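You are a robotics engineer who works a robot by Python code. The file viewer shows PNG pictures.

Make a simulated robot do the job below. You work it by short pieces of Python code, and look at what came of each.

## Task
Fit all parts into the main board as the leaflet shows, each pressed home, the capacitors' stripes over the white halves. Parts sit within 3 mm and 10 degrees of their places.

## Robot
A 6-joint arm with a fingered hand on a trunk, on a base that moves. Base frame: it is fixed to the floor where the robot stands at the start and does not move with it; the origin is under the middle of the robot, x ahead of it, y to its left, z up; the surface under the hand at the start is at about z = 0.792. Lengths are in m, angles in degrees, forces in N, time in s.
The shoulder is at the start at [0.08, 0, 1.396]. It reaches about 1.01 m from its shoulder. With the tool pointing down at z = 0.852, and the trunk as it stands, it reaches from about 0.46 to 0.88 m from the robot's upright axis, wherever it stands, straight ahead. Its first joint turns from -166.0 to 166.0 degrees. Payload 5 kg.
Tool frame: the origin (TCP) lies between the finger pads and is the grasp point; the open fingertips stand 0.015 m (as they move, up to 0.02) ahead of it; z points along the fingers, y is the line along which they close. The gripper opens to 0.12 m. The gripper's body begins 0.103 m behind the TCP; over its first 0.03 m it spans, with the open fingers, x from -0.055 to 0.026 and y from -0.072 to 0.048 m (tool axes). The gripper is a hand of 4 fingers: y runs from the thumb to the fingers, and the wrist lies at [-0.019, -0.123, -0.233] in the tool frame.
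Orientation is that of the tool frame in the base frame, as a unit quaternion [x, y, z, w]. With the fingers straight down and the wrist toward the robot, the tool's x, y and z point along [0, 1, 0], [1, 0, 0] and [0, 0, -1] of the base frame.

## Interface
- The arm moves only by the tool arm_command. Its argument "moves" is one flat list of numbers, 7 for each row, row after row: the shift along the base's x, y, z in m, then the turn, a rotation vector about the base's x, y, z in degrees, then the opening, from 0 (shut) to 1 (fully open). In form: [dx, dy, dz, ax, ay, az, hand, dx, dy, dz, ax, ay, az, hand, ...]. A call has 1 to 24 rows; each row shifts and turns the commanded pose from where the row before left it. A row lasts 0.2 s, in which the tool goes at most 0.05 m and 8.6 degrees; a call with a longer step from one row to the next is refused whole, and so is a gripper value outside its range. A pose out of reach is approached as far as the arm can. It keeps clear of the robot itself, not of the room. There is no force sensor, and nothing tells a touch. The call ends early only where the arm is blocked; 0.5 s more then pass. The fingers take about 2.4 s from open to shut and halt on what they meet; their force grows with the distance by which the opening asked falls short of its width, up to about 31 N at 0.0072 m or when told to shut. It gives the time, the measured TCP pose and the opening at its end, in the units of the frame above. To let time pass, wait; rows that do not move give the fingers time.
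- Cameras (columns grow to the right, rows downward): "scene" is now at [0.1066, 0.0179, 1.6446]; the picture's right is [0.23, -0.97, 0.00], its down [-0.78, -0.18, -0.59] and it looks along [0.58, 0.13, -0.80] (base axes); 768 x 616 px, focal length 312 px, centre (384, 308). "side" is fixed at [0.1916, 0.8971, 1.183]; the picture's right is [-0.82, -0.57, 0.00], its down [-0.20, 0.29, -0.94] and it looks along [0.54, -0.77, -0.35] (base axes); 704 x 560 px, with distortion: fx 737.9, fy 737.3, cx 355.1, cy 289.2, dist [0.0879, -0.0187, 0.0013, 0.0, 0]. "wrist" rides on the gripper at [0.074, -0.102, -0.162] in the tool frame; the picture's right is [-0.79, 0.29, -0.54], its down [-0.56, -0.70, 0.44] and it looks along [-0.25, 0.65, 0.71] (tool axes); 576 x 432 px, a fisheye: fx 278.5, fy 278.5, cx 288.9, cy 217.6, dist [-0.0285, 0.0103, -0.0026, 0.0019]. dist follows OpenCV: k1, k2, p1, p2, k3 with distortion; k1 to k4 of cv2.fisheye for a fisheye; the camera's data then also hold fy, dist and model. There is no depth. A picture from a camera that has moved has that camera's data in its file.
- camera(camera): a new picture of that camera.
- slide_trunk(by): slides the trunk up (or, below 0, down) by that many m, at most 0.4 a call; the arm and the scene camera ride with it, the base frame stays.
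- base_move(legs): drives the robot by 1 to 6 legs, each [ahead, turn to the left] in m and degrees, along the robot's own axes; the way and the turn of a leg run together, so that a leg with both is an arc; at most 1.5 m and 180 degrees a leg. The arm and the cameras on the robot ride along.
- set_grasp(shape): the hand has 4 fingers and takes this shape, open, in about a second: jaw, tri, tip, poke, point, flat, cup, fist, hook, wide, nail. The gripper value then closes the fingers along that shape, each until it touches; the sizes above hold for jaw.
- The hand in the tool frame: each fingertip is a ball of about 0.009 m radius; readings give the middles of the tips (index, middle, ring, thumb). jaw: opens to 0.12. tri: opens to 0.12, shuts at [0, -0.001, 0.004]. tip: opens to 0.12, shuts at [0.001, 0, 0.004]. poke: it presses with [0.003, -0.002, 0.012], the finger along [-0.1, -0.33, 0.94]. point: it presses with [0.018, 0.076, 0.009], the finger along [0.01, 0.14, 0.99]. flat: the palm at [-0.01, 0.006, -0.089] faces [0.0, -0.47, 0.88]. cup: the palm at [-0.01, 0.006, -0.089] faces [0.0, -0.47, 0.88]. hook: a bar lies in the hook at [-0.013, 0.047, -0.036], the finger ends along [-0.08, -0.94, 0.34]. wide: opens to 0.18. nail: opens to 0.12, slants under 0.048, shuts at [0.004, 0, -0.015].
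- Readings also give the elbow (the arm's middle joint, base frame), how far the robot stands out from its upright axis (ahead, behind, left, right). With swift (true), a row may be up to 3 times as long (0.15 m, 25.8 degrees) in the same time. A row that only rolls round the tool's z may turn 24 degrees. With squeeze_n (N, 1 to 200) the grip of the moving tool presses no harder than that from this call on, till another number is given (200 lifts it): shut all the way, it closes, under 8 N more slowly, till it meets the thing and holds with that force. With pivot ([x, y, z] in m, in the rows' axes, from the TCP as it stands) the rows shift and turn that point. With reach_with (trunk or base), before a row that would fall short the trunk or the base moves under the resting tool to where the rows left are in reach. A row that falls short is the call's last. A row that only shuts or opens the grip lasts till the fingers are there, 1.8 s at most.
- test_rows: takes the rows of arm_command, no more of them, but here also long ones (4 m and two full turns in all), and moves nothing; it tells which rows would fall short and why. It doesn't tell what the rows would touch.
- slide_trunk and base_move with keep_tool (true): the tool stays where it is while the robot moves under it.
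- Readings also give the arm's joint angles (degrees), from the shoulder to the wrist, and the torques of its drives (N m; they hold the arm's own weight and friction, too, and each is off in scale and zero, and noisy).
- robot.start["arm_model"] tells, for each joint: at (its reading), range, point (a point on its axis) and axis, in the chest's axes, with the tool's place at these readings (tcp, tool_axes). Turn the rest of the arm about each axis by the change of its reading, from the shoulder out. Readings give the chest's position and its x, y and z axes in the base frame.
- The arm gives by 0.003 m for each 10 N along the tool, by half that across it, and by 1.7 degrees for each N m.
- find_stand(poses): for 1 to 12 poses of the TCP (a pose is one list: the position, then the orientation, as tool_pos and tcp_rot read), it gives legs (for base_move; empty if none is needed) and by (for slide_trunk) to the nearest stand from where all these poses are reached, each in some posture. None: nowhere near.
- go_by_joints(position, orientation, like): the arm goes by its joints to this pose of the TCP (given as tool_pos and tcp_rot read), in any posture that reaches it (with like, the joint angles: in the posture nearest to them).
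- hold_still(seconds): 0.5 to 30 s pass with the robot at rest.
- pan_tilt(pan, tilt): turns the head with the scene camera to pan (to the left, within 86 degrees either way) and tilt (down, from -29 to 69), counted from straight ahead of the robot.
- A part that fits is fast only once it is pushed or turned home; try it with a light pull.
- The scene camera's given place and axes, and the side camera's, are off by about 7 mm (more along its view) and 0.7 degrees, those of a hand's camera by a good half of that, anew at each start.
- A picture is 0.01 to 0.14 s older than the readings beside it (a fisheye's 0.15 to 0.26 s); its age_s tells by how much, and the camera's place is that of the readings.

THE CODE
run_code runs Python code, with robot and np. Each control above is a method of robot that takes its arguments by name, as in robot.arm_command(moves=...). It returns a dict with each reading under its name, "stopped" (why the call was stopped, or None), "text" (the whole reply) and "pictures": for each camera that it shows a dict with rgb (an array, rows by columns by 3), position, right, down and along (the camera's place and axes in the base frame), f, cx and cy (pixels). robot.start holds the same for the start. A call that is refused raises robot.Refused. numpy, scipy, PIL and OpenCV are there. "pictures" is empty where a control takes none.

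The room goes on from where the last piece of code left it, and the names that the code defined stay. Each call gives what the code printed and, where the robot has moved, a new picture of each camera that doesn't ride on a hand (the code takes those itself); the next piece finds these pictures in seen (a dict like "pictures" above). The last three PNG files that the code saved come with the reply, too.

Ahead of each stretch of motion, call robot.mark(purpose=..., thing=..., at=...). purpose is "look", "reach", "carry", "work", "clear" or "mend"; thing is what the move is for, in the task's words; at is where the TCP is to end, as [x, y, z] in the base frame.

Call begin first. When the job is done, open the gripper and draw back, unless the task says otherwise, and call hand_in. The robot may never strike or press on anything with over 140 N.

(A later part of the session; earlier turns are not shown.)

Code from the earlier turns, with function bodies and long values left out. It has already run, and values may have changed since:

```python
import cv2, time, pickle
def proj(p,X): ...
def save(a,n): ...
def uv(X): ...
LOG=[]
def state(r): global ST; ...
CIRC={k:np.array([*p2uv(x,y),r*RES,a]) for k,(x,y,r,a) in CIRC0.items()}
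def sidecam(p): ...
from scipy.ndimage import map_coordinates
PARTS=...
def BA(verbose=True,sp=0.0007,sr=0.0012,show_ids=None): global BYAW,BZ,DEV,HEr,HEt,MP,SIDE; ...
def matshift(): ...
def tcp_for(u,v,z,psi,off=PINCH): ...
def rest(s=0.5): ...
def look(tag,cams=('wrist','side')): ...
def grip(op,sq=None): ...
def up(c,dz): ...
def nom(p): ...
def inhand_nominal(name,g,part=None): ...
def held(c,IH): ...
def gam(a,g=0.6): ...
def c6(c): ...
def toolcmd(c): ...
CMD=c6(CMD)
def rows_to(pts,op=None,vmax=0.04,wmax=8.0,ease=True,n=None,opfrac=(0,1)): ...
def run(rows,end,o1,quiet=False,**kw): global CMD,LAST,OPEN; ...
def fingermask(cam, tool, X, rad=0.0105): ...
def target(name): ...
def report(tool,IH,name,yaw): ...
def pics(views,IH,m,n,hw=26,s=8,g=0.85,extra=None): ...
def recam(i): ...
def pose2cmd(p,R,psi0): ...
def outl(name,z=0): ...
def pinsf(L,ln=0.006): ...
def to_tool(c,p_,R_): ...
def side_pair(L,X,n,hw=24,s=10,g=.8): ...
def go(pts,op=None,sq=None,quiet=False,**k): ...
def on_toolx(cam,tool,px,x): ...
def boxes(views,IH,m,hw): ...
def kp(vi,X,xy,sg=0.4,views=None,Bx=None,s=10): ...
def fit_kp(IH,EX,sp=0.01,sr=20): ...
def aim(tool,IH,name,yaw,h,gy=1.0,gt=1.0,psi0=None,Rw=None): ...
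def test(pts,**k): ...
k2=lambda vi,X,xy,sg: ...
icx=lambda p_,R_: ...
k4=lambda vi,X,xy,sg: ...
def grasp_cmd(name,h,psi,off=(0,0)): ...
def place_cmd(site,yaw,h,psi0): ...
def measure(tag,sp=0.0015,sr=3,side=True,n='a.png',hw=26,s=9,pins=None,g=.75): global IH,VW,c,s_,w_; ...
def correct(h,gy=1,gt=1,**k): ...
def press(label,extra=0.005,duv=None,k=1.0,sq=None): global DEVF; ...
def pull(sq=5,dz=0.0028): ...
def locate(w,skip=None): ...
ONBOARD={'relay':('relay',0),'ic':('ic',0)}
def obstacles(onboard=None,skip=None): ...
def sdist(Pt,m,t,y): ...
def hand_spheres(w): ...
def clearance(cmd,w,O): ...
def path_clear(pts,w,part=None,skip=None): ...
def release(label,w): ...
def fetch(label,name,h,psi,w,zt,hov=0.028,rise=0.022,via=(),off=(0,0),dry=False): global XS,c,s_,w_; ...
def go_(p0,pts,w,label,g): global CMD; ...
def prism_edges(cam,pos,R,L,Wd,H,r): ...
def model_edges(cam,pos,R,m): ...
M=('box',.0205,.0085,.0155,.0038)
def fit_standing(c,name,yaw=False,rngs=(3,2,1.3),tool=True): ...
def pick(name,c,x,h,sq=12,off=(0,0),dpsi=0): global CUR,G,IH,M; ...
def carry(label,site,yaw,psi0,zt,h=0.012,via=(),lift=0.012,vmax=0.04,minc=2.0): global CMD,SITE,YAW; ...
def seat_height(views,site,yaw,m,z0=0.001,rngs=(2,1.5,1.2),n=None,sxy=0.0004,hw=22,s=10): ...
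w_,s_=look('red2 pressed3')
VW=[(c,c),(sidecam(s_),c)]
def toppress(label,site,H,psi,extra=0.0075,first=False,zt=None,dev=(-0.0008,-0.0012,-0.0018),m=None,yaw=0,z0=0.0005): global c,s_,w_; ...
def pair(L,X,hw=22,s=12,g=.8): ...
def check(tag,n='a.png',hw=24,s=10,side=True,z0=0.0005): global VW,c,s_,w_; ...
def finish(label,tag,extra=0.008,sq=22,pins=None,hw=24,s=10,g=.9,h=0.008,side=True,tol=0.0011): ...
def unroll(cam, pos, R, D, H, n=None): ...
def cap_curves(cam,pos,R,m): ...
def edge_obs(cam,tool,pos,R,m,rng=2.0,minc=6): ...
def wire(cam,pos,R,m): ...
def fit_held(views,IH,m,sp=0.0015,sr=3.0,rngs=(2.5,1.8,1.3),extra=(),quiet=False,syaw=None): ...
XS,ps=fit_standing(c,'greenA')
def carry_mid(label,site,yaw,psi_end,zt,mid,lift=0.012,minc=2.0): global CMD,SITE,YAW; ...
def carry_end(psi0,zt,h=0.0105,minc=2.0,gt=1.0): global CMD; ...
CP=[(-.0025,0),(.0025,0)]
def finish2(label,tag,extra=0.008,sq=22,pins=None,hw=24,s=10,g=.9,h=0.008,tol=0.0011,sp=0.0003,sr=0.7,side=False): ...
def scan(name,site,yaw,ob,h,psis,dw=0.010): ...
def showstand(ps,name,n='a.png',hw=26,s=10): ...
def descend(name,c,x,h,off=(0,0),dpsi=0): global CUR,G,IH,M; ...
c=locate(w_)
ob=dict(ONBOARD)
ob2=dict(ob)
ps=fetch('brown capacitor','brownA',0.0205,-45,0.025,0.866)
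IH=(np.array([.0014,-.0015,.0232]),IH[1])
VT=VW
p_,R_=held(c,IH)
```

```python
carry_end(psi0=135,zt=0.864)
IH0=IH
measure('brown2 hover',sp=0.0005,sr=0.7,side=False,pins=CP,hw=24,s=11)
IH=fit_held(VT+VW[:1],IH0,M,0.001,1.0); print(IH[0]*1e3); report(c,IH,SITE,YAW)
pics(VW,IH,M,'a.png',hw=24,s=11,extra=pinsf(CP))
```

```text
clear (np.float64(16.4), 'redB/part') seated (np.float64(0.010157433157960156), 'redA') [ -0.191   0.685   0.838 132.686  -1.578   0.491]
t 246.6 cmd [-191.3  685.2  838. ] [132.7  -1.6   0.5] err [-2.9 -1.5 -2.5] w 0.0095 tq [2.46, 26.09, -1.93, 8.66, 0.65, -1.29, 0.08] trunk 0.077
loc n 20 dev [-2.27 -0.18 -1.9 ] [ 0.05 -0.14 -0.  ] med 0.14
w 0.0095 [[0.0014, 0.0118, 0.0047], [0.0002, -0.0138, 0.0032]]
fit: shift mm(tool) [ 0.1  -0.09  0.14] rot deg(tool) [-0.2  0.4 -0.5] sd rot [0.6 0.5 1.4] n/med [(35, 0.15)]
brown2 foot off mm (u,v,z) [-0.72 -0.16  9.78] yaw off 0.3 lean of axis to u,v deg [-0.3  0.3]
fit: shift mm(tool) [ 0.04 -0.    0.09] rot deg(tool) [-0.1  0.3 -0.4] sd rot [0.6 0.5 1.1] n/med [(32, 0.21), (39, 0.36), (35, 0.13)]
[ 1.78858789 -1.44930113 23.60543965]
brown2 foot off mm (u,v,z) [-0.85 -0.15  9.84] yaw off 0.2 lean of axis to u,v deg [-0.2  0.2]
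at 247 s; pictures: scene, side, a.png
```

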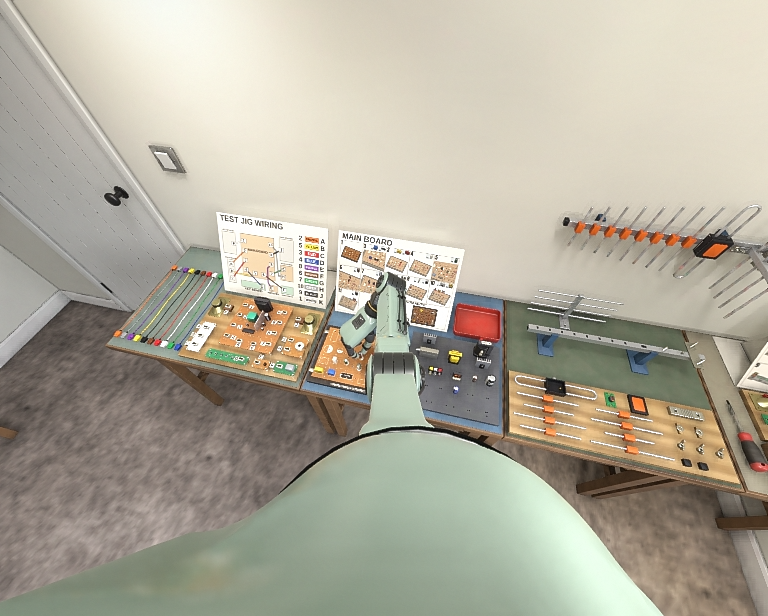

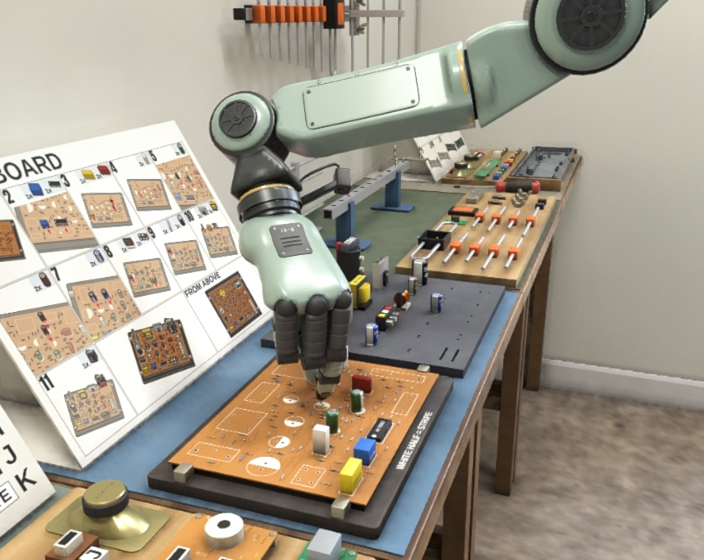

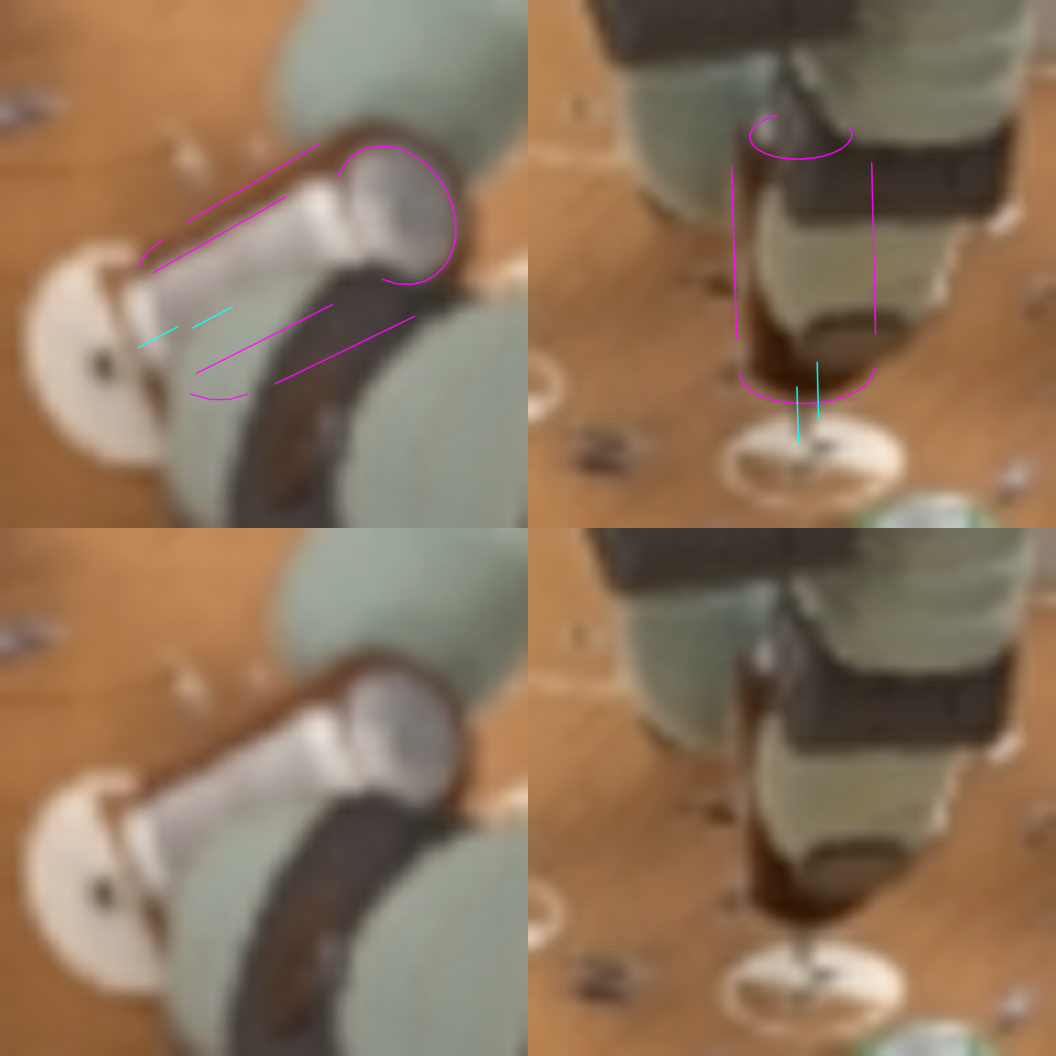

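```python
finish2('brown capacitor','brown2',pins=CP,hw=22,s=12)
```

```text
t 247.8 cmd [-190.4  685.3  836.2] [132.5  -1.4   0.7] err [-1.6  0.9 -1.1] w 0.0095 tq [2.39, 26.57, -1.96, 8.43, 0.49, -1.15, 0.0] trunk 0.077
loc n 20 dev [-2.34  0.22 -1.86] [-0.07 -0.26  0.19] med 0.14
w 0.0095 [[0.0014, 0.0118, 0.0047], [0.0002, -0.0138, 0.0032]]
fit: shift mm(tool) [ 0.03 -0.04  0.07] rot deg(tool) [-0.   0.1 -0.2] sd rot [0.6 0.5 1.3] n/med [(35, 0.14)]
brown2 foot off mm (u,v,z) [0.06 0.33 7.98] yaw off 0.4 lean of axis to u,v deg [-0.2  0.3]
t 249.9 cmd [-190.4  685.   820.2] [132.5  -1.4   0.7] err [-1.7  0.1  4.1] w 0.0089 tq [2.38, 21.15, -1.98, 5.81, -0.57, 0.53, -0.26] trunk 0.077
loc n 19 dev [-2.47  0.89  4.6 ] [ 0.06 -0.12  0.12] med 0.15
w 0.0089 load N ~ 21.5 tool over board 22.1 foot if unmoved [-0.2  0.8 -1.6]
brown2 seat mm [-0.01  0.32  0.07] [33]
t 251.9 cmd [-190.4  685.   830. ] [132.5  -1.4   0.7] err [-1.6  0.1 -4.1] w 0.0083 tq [2.26, 28.61, -1.75, 8.62, 0.84, -1.56, 0.11] trunk 0.077
loc n 19 dev [-2.18  0.03 -3.21] [-0.02 -0.25  0.11] med 0.14
w 0.0093 load N ~ -4.5 tool over board 24.2 foot if unmoved [ 0.2 -0.1  0.5]
brown2 seat mm [ 0.01 -0.16 -0.22] [32]
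at 252 s; pictures: scene, side, a.png, b.png, c.png
```

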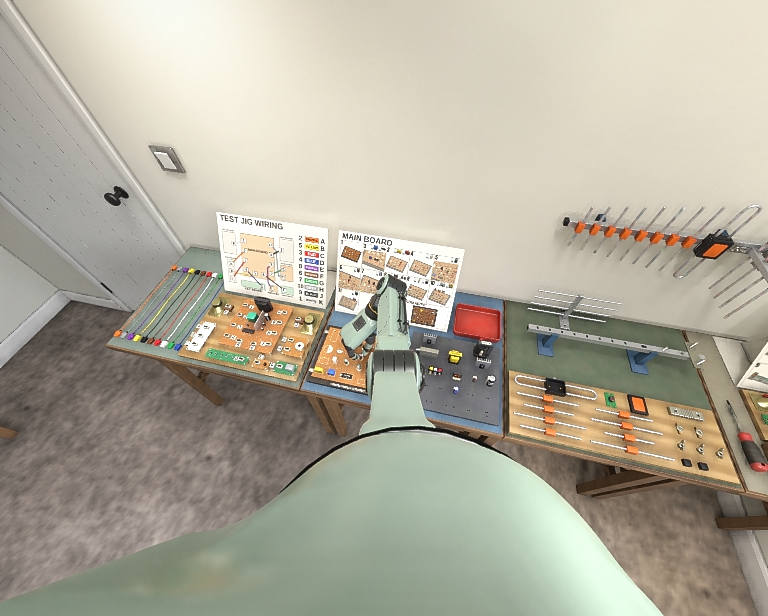

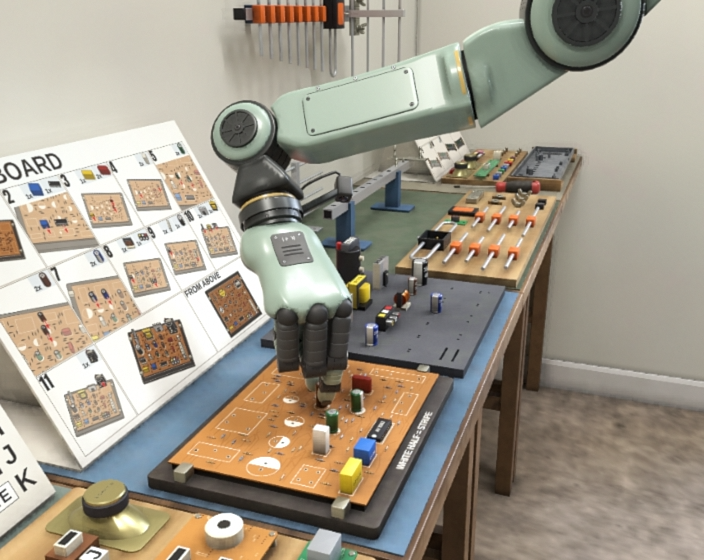

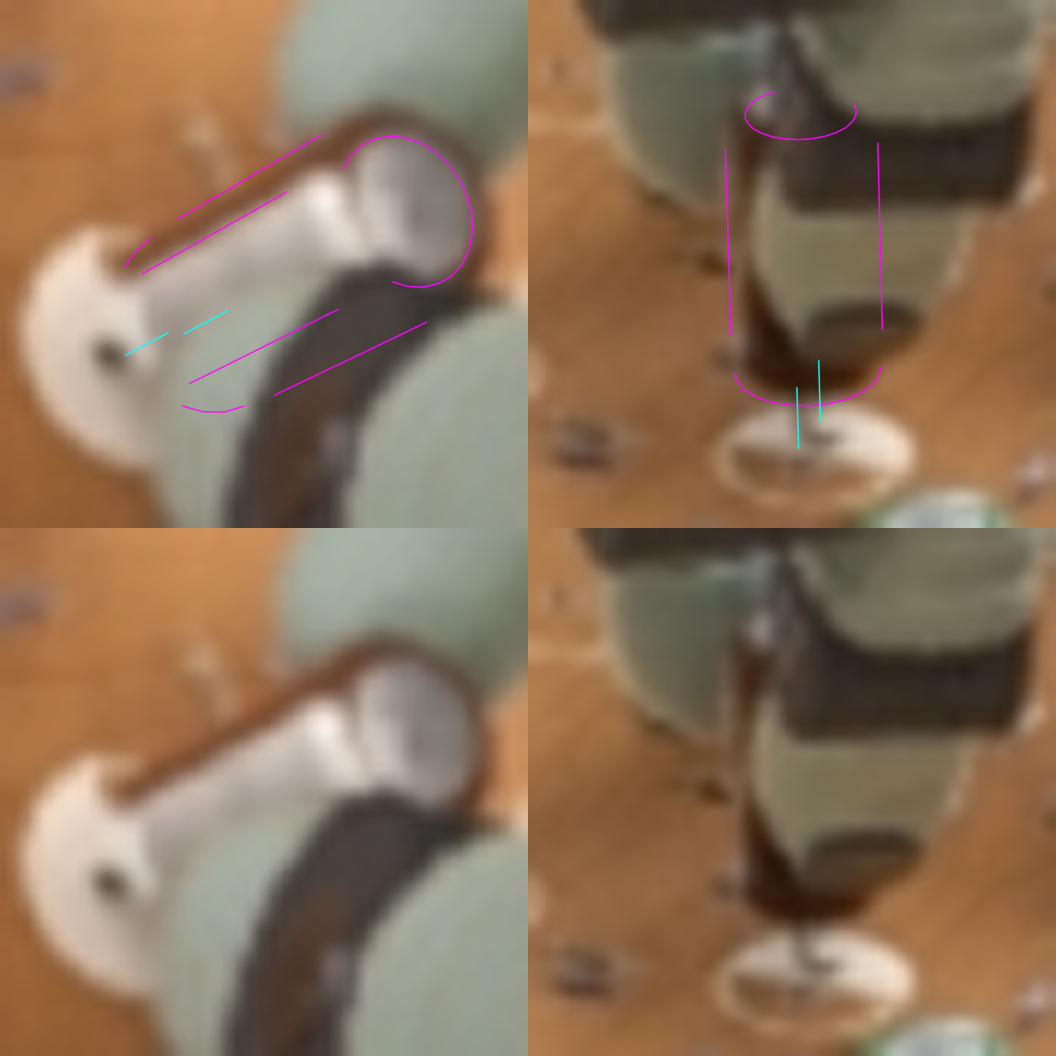

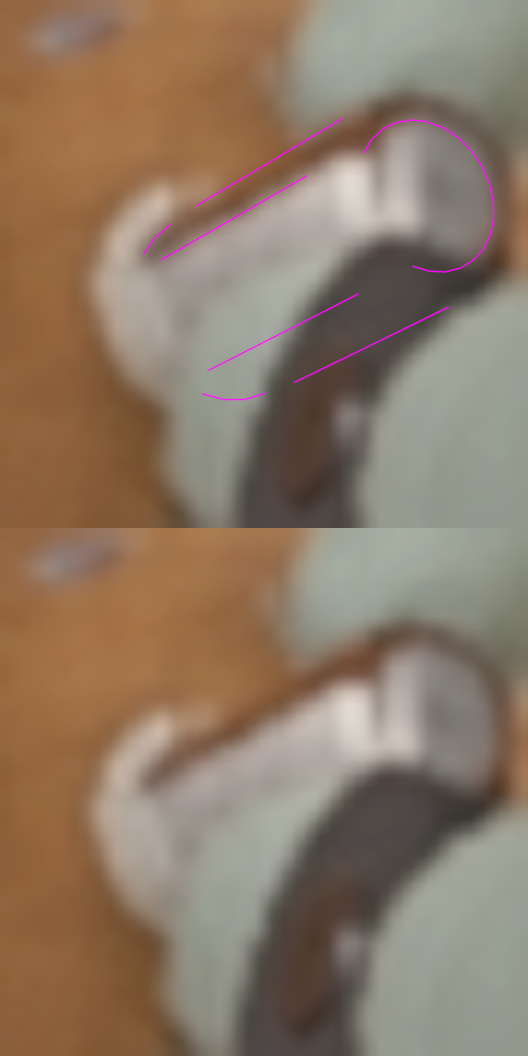

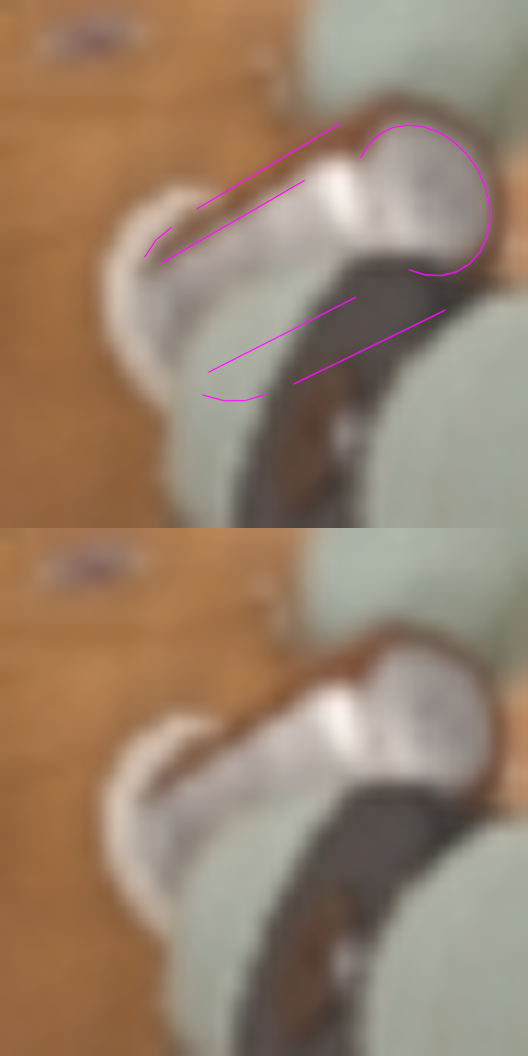

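```python
fetch('brown capacitor','brownB',0.0205,33,0.025,0.866,dry=True)
release('brown capacitor',0.019)
ps=fetch('brown capacitor','brownB',0.0205,33,0.025,0.866)
showstand(ps,'brownB')
print('dev now',((uv(np.array(ST['tool_pos']))-CMD[:3])*1e3).round(1),((uv(c['tp'])-CMD[:3])*1e3).round(1))
x=seat_height([(sidecam(s_),None)],'brown2',0,PARTS['brownA'][0],n='b.png')
```

```text
clear (np.float64(10.3), 'redA') at grasp (np.float64(0.013158203424962774), 'hsB')
clear (np.float64(10.3), 'redA') at grasp (np.float64(0.013158203424962774), 'hsB')
t 257.6 cmd [183.4 696.2 846.6] [33.  0.  0.] err [-0.5  0.1 -1.9] w 0.0236 tq [2.14, 18.79, -1.97, 10.19, 0.66, 0.03, 0.02] trunk 0.077
loc n 25 dev [-1.52 -0.01 -0.89] [-0.16 -0.08  0.14] med 0.13
brownB stands off by mm [-1.13 -0.06] n 38
w 0.0236
dev now [-0.4 -0.  -2.2] [-1.5 -0.  -0.9]
brown2 seat mm [ 0.04 -0.11  1.54] [49]
at 258 s; pictures: scene, side, a.png, b.png
```

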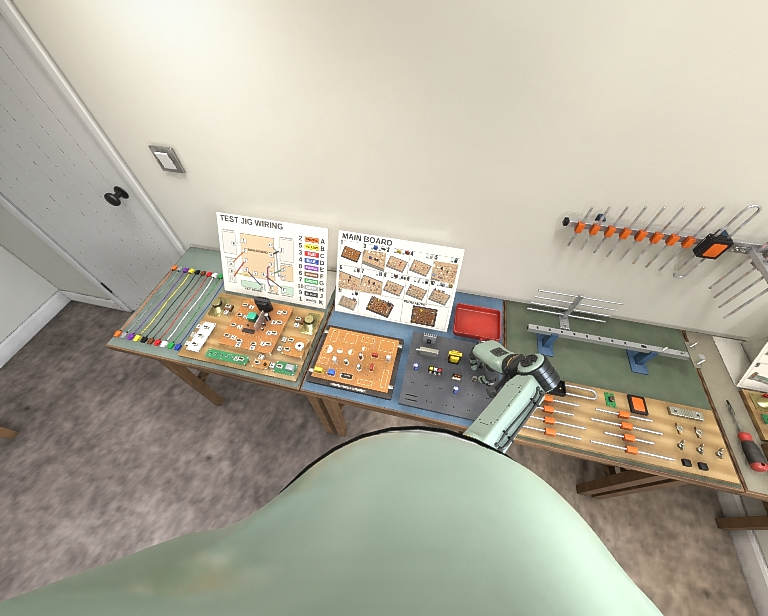

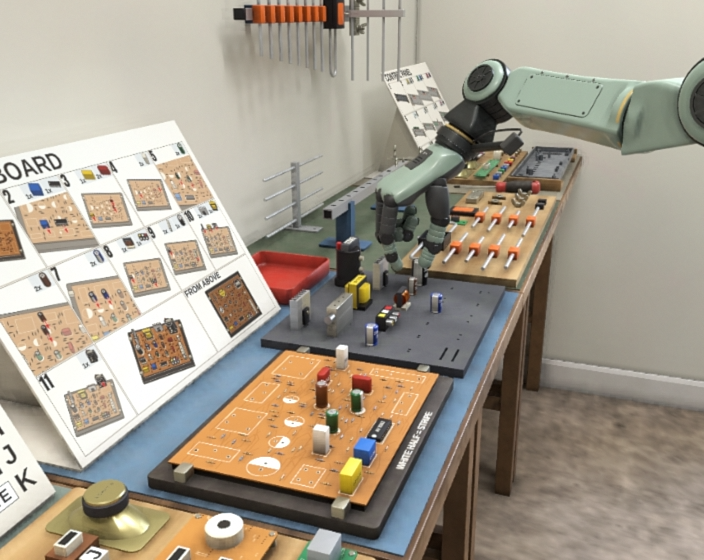

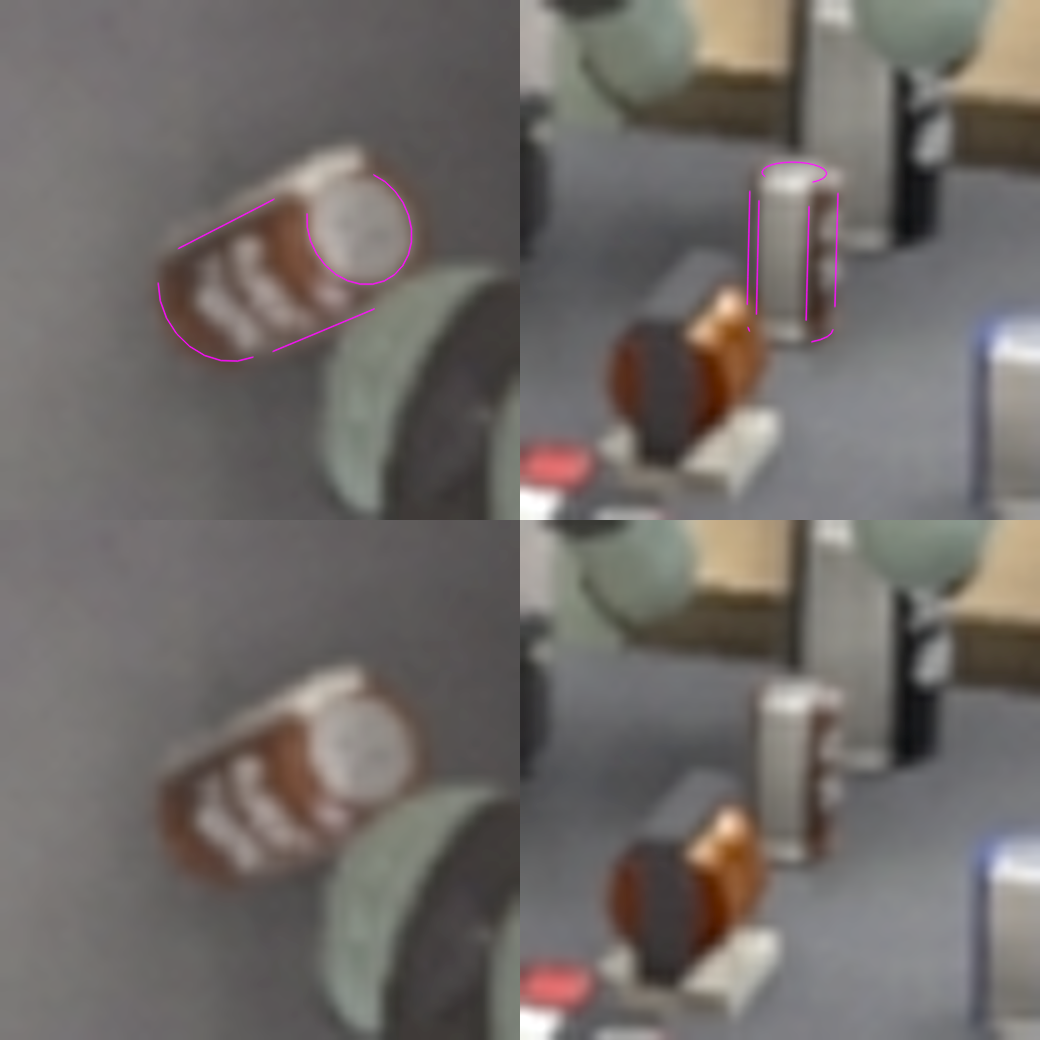

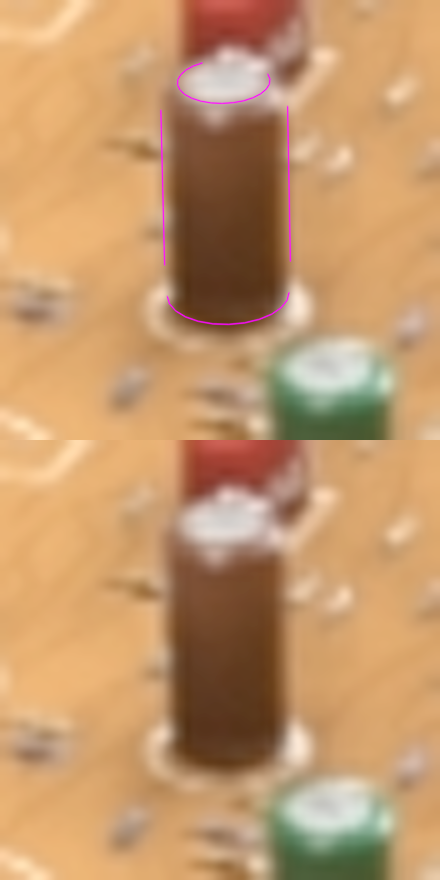

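```python
descend('brownB',c,XS,0.0205); grip(0,10); print(ST['fingertips'])
IH=(np.array([.0014,-.0015,.0235]),IH[1])
carry('brown capacitor','brown1',180,33,0.866,h=0.0115)
measure('brown1 hover',pins=CP,hw=24,s=11); print(IH[0]*1e3)
p_,R_=held(c,IH); save(np.vstack([unroll(cm,p_,R_,M[1],M[2]) for cm,t in VW]),'b.png')
```

```text
t 259.1 cmd [182.9 694.8 818. ] [33.  0.  0.] err [-1.   0.2 -2.8] w 0.0236 tq [2.32, 18.8, -1.87, 10.37, 0.8, -0.03, 0.03] trunk 0.077
t 260.6 cmd [182.9 694.8 818. ] [33.  0.  0.] err [-1.1  0.1 -2.4] w 0.008 tq [2.35, 18.97, -1.89, 10.33, 0.78, -0.03, 0.05] trunk 0.077
[[0.0023, 0.0114, 0.0054], [-0.0106, -0.006, -0.063], [-0.0328, -0.0084, -0.0722], [0.0002, -0.0151, 0.0029]]
clear (np.float64(11.7), 'whiteA/part') seated (np.float64(0.009543947604262748), 'brownA')
t 264.2 cmd [-186.9  723.5  839.2] [33.1  0.   0. ] err [-1.9  0.7 -3.1] w 0.0089 tq [2.37, 18.61, -1.89, 11.14, 0.06, 0.82, 0.02] trunk 0.077
loc n 22 dev [-1.89  1.52 -2.2 ] [-0.02 -0.07  0.07] med 0.14
w 0.0089 [[0.0023, 0.0114, 0.0054], [0.0002, -0.0151, 0.0029]]
fit: shift mm(tool) [ 0.54  0.53 -0.56] rot deg(tool) [ 3.4  0.7 -3.8] sd rot [0.6 0.8 1.7] n/med [(30, 0.16), (37, 0.33)]
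brown1 foot off mm (u,v,z) [-1.29  2.   11.39] yaw off 3.9 lean of axis to u,v deg [-1.4  3.2]
[ 2.12135349 -2.00258022 22.90620355]
at 265 s; pictures: scene, side, a.png, b.png
```

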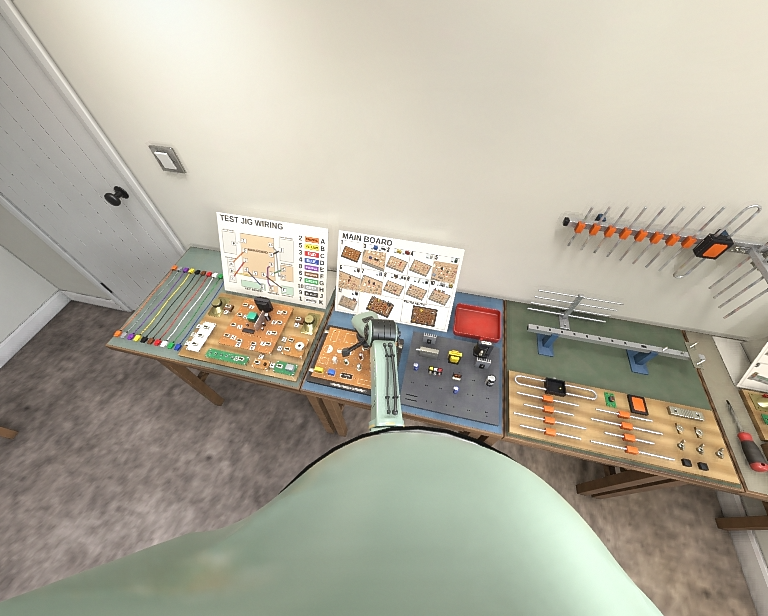

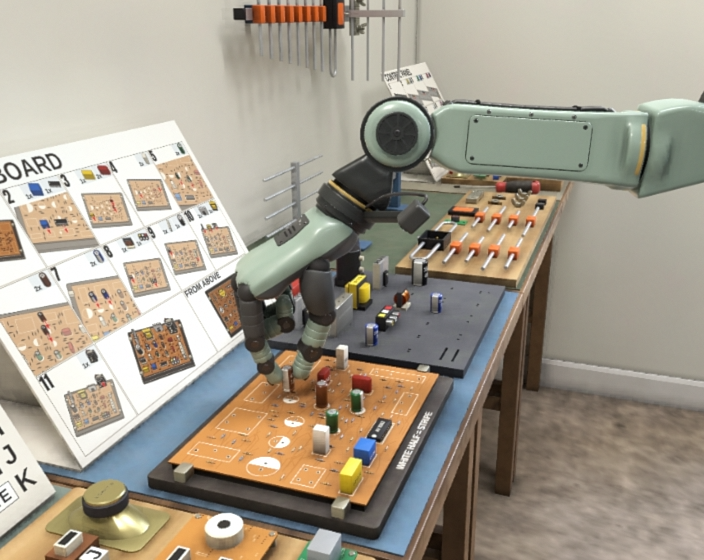

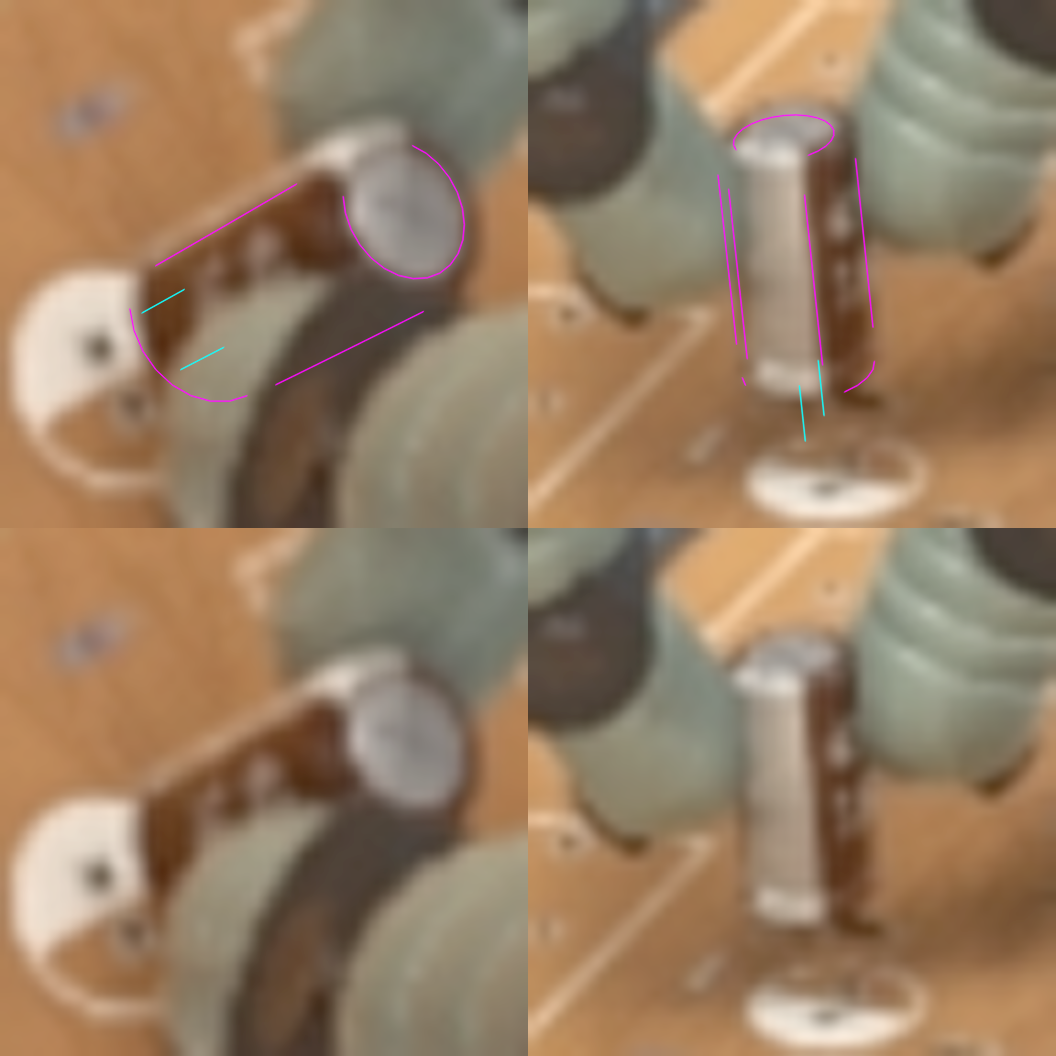

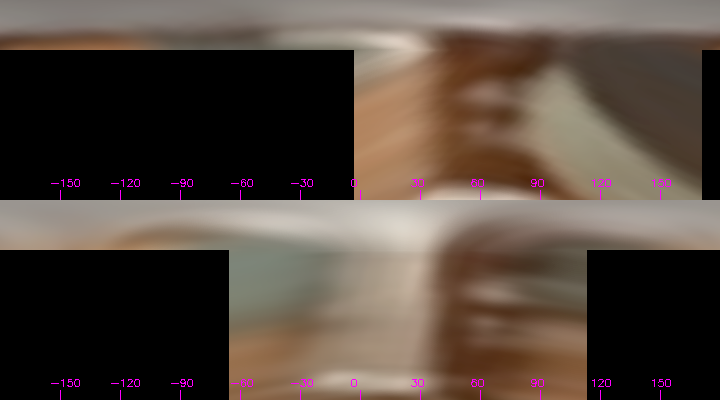

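```python
finish('brown capacitor','brown1',pins=CP,hw=22,s=12)
```

```text
t 265.8 cmd [-184.9  720.1  835.9] [29.3  3.3  1.2] err [-2.6  0.5 -2.3] w 0.0089 tq [1.64, 17.54, -1.81, 10.93, -0.22, 0.93, -0.01] trunk 0.077
loc n 22 dev [-1.75  1.69 -2.25] [-0.   -0.2   0.31] med 0.17
w 0.0089 [[0.0023, 0.0114, 0.0054], [0.0002, -0.0151, 0.0029]]
fit: shift mm(tool) [-0.1   0.05  0.43] rot deg(tool) [1.4 0.9 1. ] sd rot [0.6 0.7 1.6] n/med [(30, 0.16), (35, 0.36)]
brown1 foot off mm (u,v,z) [ 0.2  -0.24  7.53] yaw off -0.7 lean of axis to u,v deg [0.  1.7]
t 267.9 cmd [-185.1  720.3  820.3] [29.3  3.3  1.2] err [-2.3  2.6  4. ] w 0.0084 tq [2.08, 11.92, -1.87, 6.35, -0.64, -0.3, -0.06] trunk 0.077
loc n 20 dev [-2.37  2.13  3.83] [ 0.16 -0.1   0.35] med 0.15
w 0.0084 load N ~ 20.2 tool over board 21.5 foot if unmoved [-0.6  0.4 -1.9]
brown1 seat mm [-0.2   0.39 -0.13] [30, 38]
t 269.9 cmd [-185.1  720.3  829.8] [29.3  3.3  1.2] err [-0.7  1.2 -3.4] w 0.0083 tq [2.46, 18.81, -1.83, 12.03, 0.01, 1.06, 0.1] trunk 0.077
loc n 20 dev [-1.9   1.25 -3.39] [-0.03 -0.21  0.35] med 0.16
w 0.0088 load N ~ -3.8 tool over board 23.8 foot if unmoved [-0.1 -0.5  0.3]
brown1 seat mm [-0.13 -0.11 -0.26] [30, 35]
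at 270 s; pictures: scene, side, a.png, b.png, c.png
```

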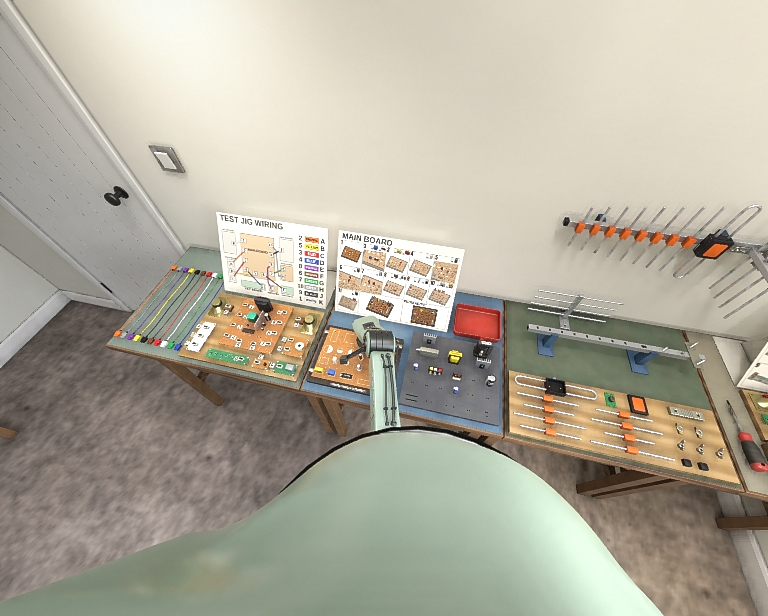

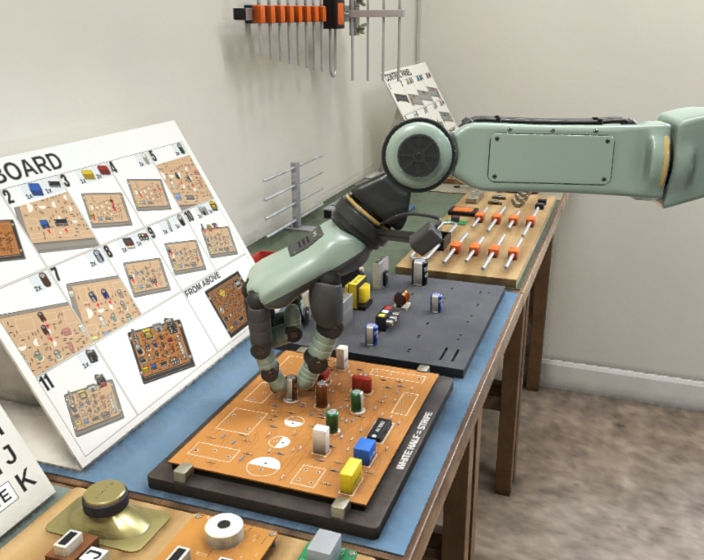

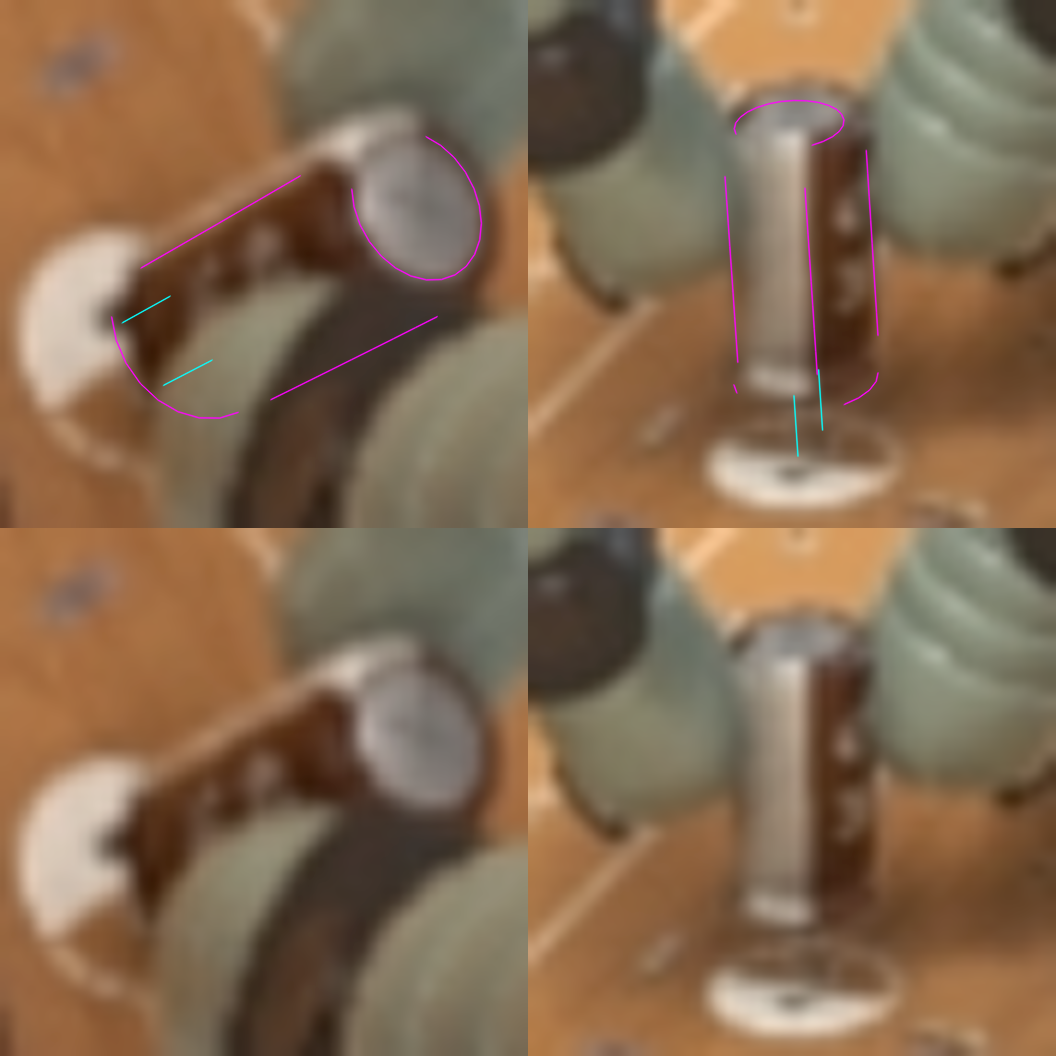

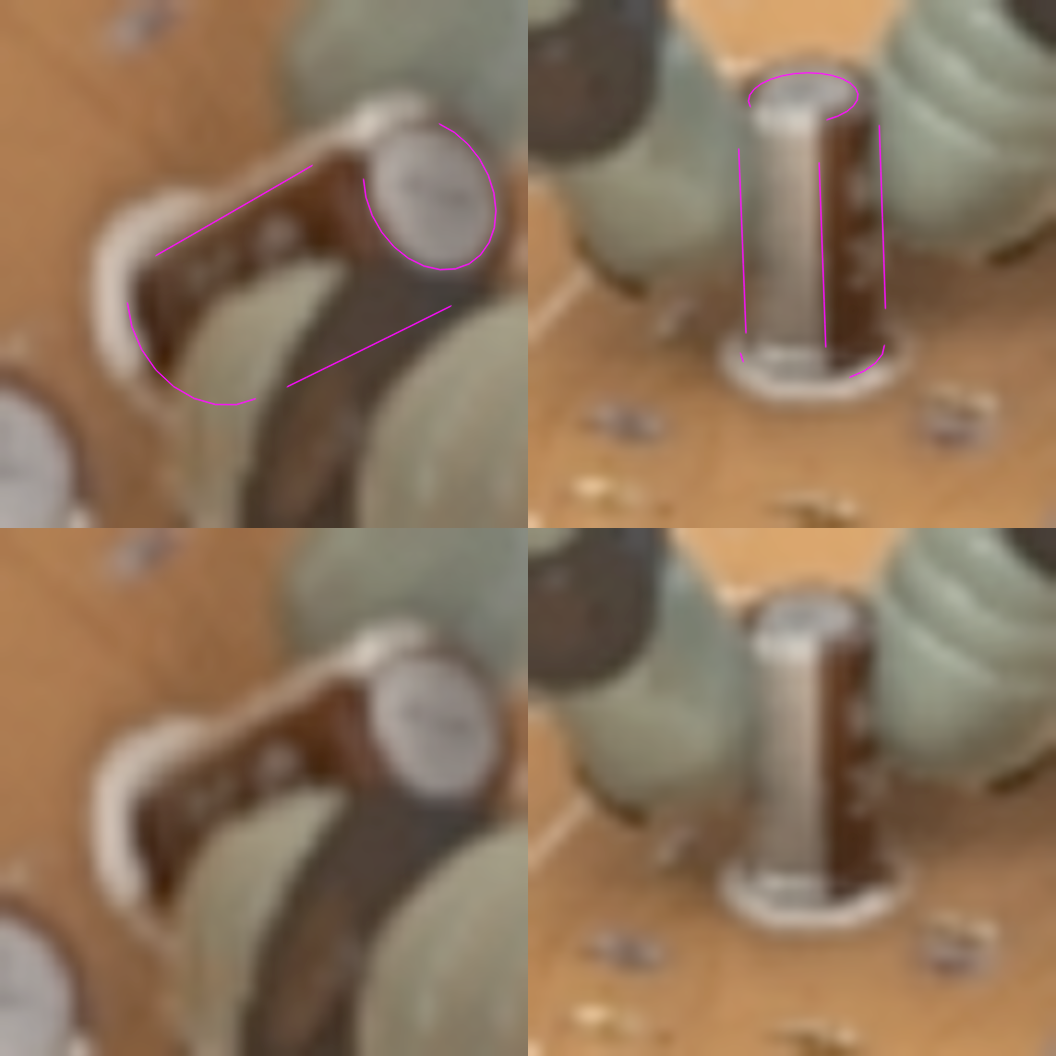

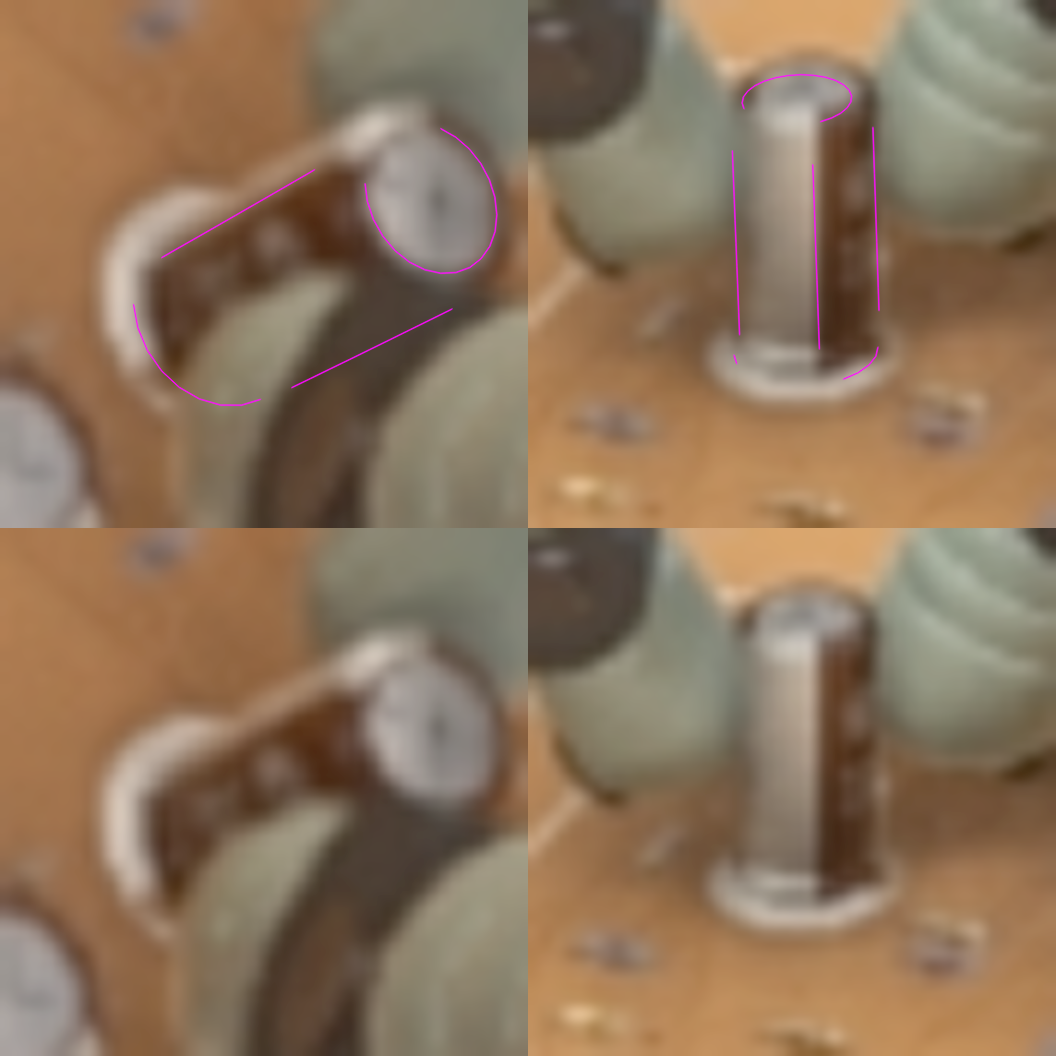

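```python
def pics_of(tag,cam='side'): return [p for p in LOG if p['tag']==tag and p['cam']==cam][-1]
def vprof(p,site,H,du=0.0,dv=0.0):
    # brightness along the vertical line on the near side of the part, in mm over the board
    cm=sidecam(p); t=target(site); d=cm['position']-t; d[2]=0; d/=np.linalg.norm(d); lat=np.cross([0,0,1],d)
    z=np.arange(-0.006,H+0.012,0.0001); X=t+d*du+lat*dv+np.outer(z,[0,0,1]); q=proj(cm,X)
    return z*1e3,np.stack([map_coordinates(p['rgb'][...,k].astype(float),[q[:,1],q[:,0]],order=3) for k in range(3)],1)
import matplotlib; matplotlib.use('Agg'); import matplotlib.pyplot as plt
fig,ax=plt.subplots(3,1,figsize=(12,9))
for tag in('brown1 pressed','brown1 pulled'):
    p=pics_of(tag); z,b=vprof(p,'brown1',.025,0.0058,0.003); ax[0].plot(z,b.mean(1),label=tag); z,b=vprof(p,'brown1',.025,0.0065,0); ax[1].plot(z,b.mean(1),label=tag)
    z,b=vprof(p,'brown2',.025,0.0065,0); ax[2].plot(z,b.mean(1),label='brown2 '+tag)
for a in ax: a.legend(); a.grid(); a.set_xticks(range(-6,38,2))
fig.savefig('a.png')
```

```text
Traceback (most recent call last):
  File "code96", line 7, in <module>
    import matplotlib; matplotlib.use('Agg'); import matplotlib.pyplot as plt
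    ^^^^^^^^^^^^^^^^^
ModuleNotFoundError: No module named 'matplotlib'
at 270 s; pictures: none, as the robot has not moved
```

```python
def plot(groups,n,W=1200,Hh=260):
    ims=[]; cols=[(255,0,0),(0,0,255),(0,150,0),(200,120,0),(150,0,150)]
    for g in groups:
        im=np.full((Hh,W,3),255,np.uint8); x0,x1=g[0][0][0],g[0][0][-1]
        for k in range(int(np.ceil(x0)),int(x1)+1):
            X=int((k-x0)/(x1-x0)*(W-1)); cv2.line(im,(X,0),(X,Hh),(225,225,225) if k%5 else (170,170,170))
            if k%5==0: cv2.putText(im,str(k),(X+2,Hh-4),0,.45,(0,0,0))
        for i,(x,y,l) in enumerate(g):
            cv2.polylines(im,[np.round(np.stack([(x-x0)/(x1-x0)*(W-1),Hh-y/255*Hh],1)*16).astype(np.int32)],False,cols[i],1,cv2.LINE_AA,4); cv2.putText(im,l,(W//2-80,15+15*i),0,.45,cols[i])
        ims.append(im)
    save(np.vstack(ims),n)
G_=[[],[],[]]
for tag in('brown1 pressed','brown1 pulled'):
    p=pics_of(tag)
    for g,(site,du,dv) in zip(G_,[('brown1',.0058,.003),('brown1',.0065,0),('brown2',.0065,0)]):
        z,b=vprof(p,site,.025,du,dv); g.append((z,b.mean(1),site+' @ '+tag))
plot(G_,'a.png')
```

```text
at 270 s; pictures: a.png
```

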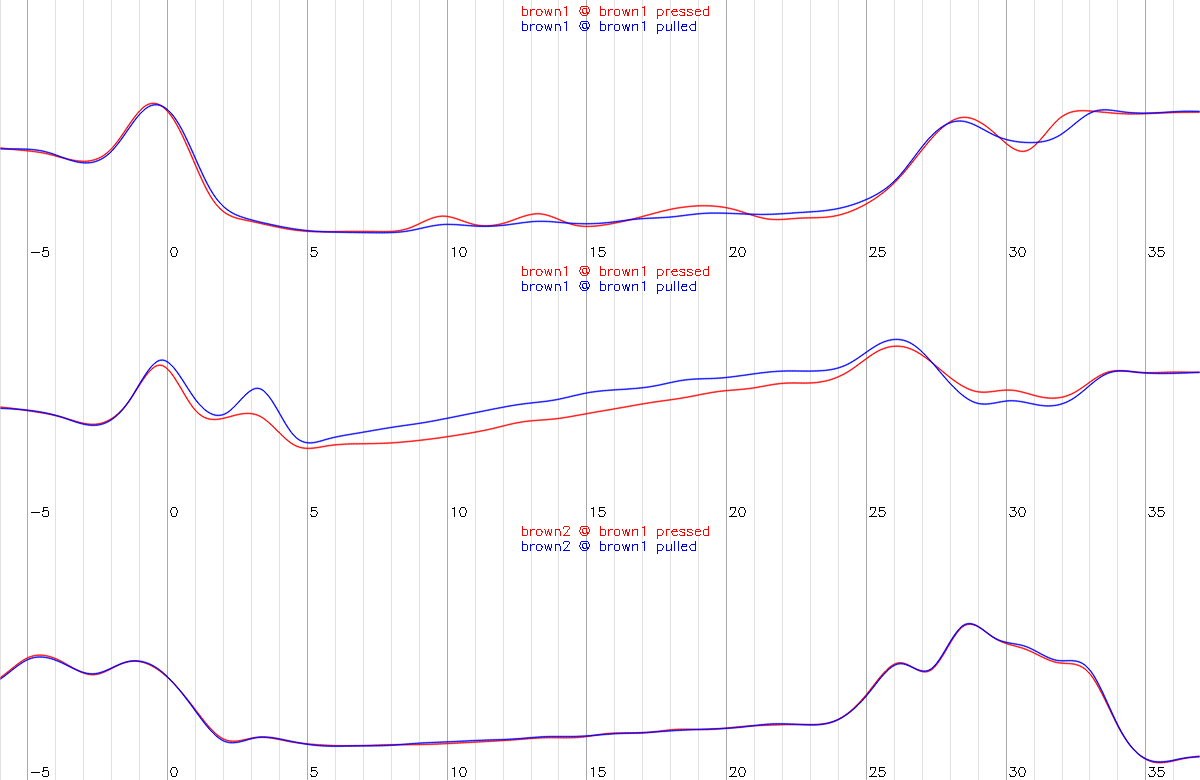

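```python
ob=dict(ONBOARD); ob['brownB']=('brown1',180)
for nm,other in(('blueA','blueB'),('blueB','blueA')):
    scan(nm,'blue2',180,ob,0.0205,range(-45,46,15)); print()
    ob2=dict(ob); ob2[nm]=('blue2',180)
    scan(other,'blue1',270,ob2,0.0205,range(-75,-14,15)); print('---')
```

```text
blueA blue2 -45 -45 pick 9.8 tuner place 4.2 brownB reach 0.0 0.0
blueA blue2 -30 -30 pick 4.7 tuner place 6.5 greenA reach 0.0 0.0
blueA blue2 -15 -15 pick 1.6 tuner place 3.6 greenA reach 0.0 0.0
blueA blue2 0 0 pick 0.9 tuner place 4.1 greenA reach 0.0 0.0
blueA blue2 15 15 pick 2.8 tuner place 7.6 greenA reach 0.0 0.0
blueA blue2 30 30 pick 10.1 tuner place 8.8 brownA reach 0.0 0.0
blueA blue2 45 45 pick 14.1 av place 3.2 brownA reach 0.0 0.0

blueB blue1 -75 15 pick 24.6 choke place 5.2 whiteB reach 0.0 0.0
blueB blue1 -60 30 pick 17.2 choke place 10.8 whiteB reach 0.0 0.0
blueB blue1 -45 45 pick 9.4 choke place 10.1 blueA reach 0.0 0.0
blueB blue1 -30 60 pick 3.7 choke place 3.9 blueA reach 0.0 0.0
blueB blue1 -15 75 pick 1.3 choke place -0.9 blueA reach 0.0 0.0
---
blueB blue2 -45 -45 pick 9.4 choke place 4.2 brownB reach 0.0 0.0
blueB blue2 -30 -30 pick 3.7 choke place 6.5 greenA reach 0.0 0.0
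blueB blue2 -15 -15 pick 1.3 choke place 3.6 greenA reach 0.0 0.0
blueB blue2 0 0 pick 0.7 choke place 4.1 greenA reach 0.0 0.0
blueB blue2 15 15 pick 1.8 choke place 7.6 greenA reach 0.0 0.0
blueB blue2 30 30 pick 5.6 choke place 8.8 brownA reach 0.0 0.0
blueB blue2 45 45 pick 12.8 choke place 3.2 brownA reach 0.0 0.0

blueA blue1 -75 15 pick 5.3 av place 5.2 whiteB reach 0.0 0.0
blueA blue1 -60 30 pick 8.0 av place 10.8 whiteB reach 0.0 0.0
blueA blue1 -45 45 pick 9.8 tuner place 10.1 blueB reach 0.0 0.0
blueA blue1 -30 60 pick 4.7 tuner place 3.9 blueB reach 0.0 0.0
blueA blue1 -15 75 pick 1.6 tuner place -0.9 blueB reach 0.0 0.0
---
at 270 s; pictures: none, as the robot has not moved
```

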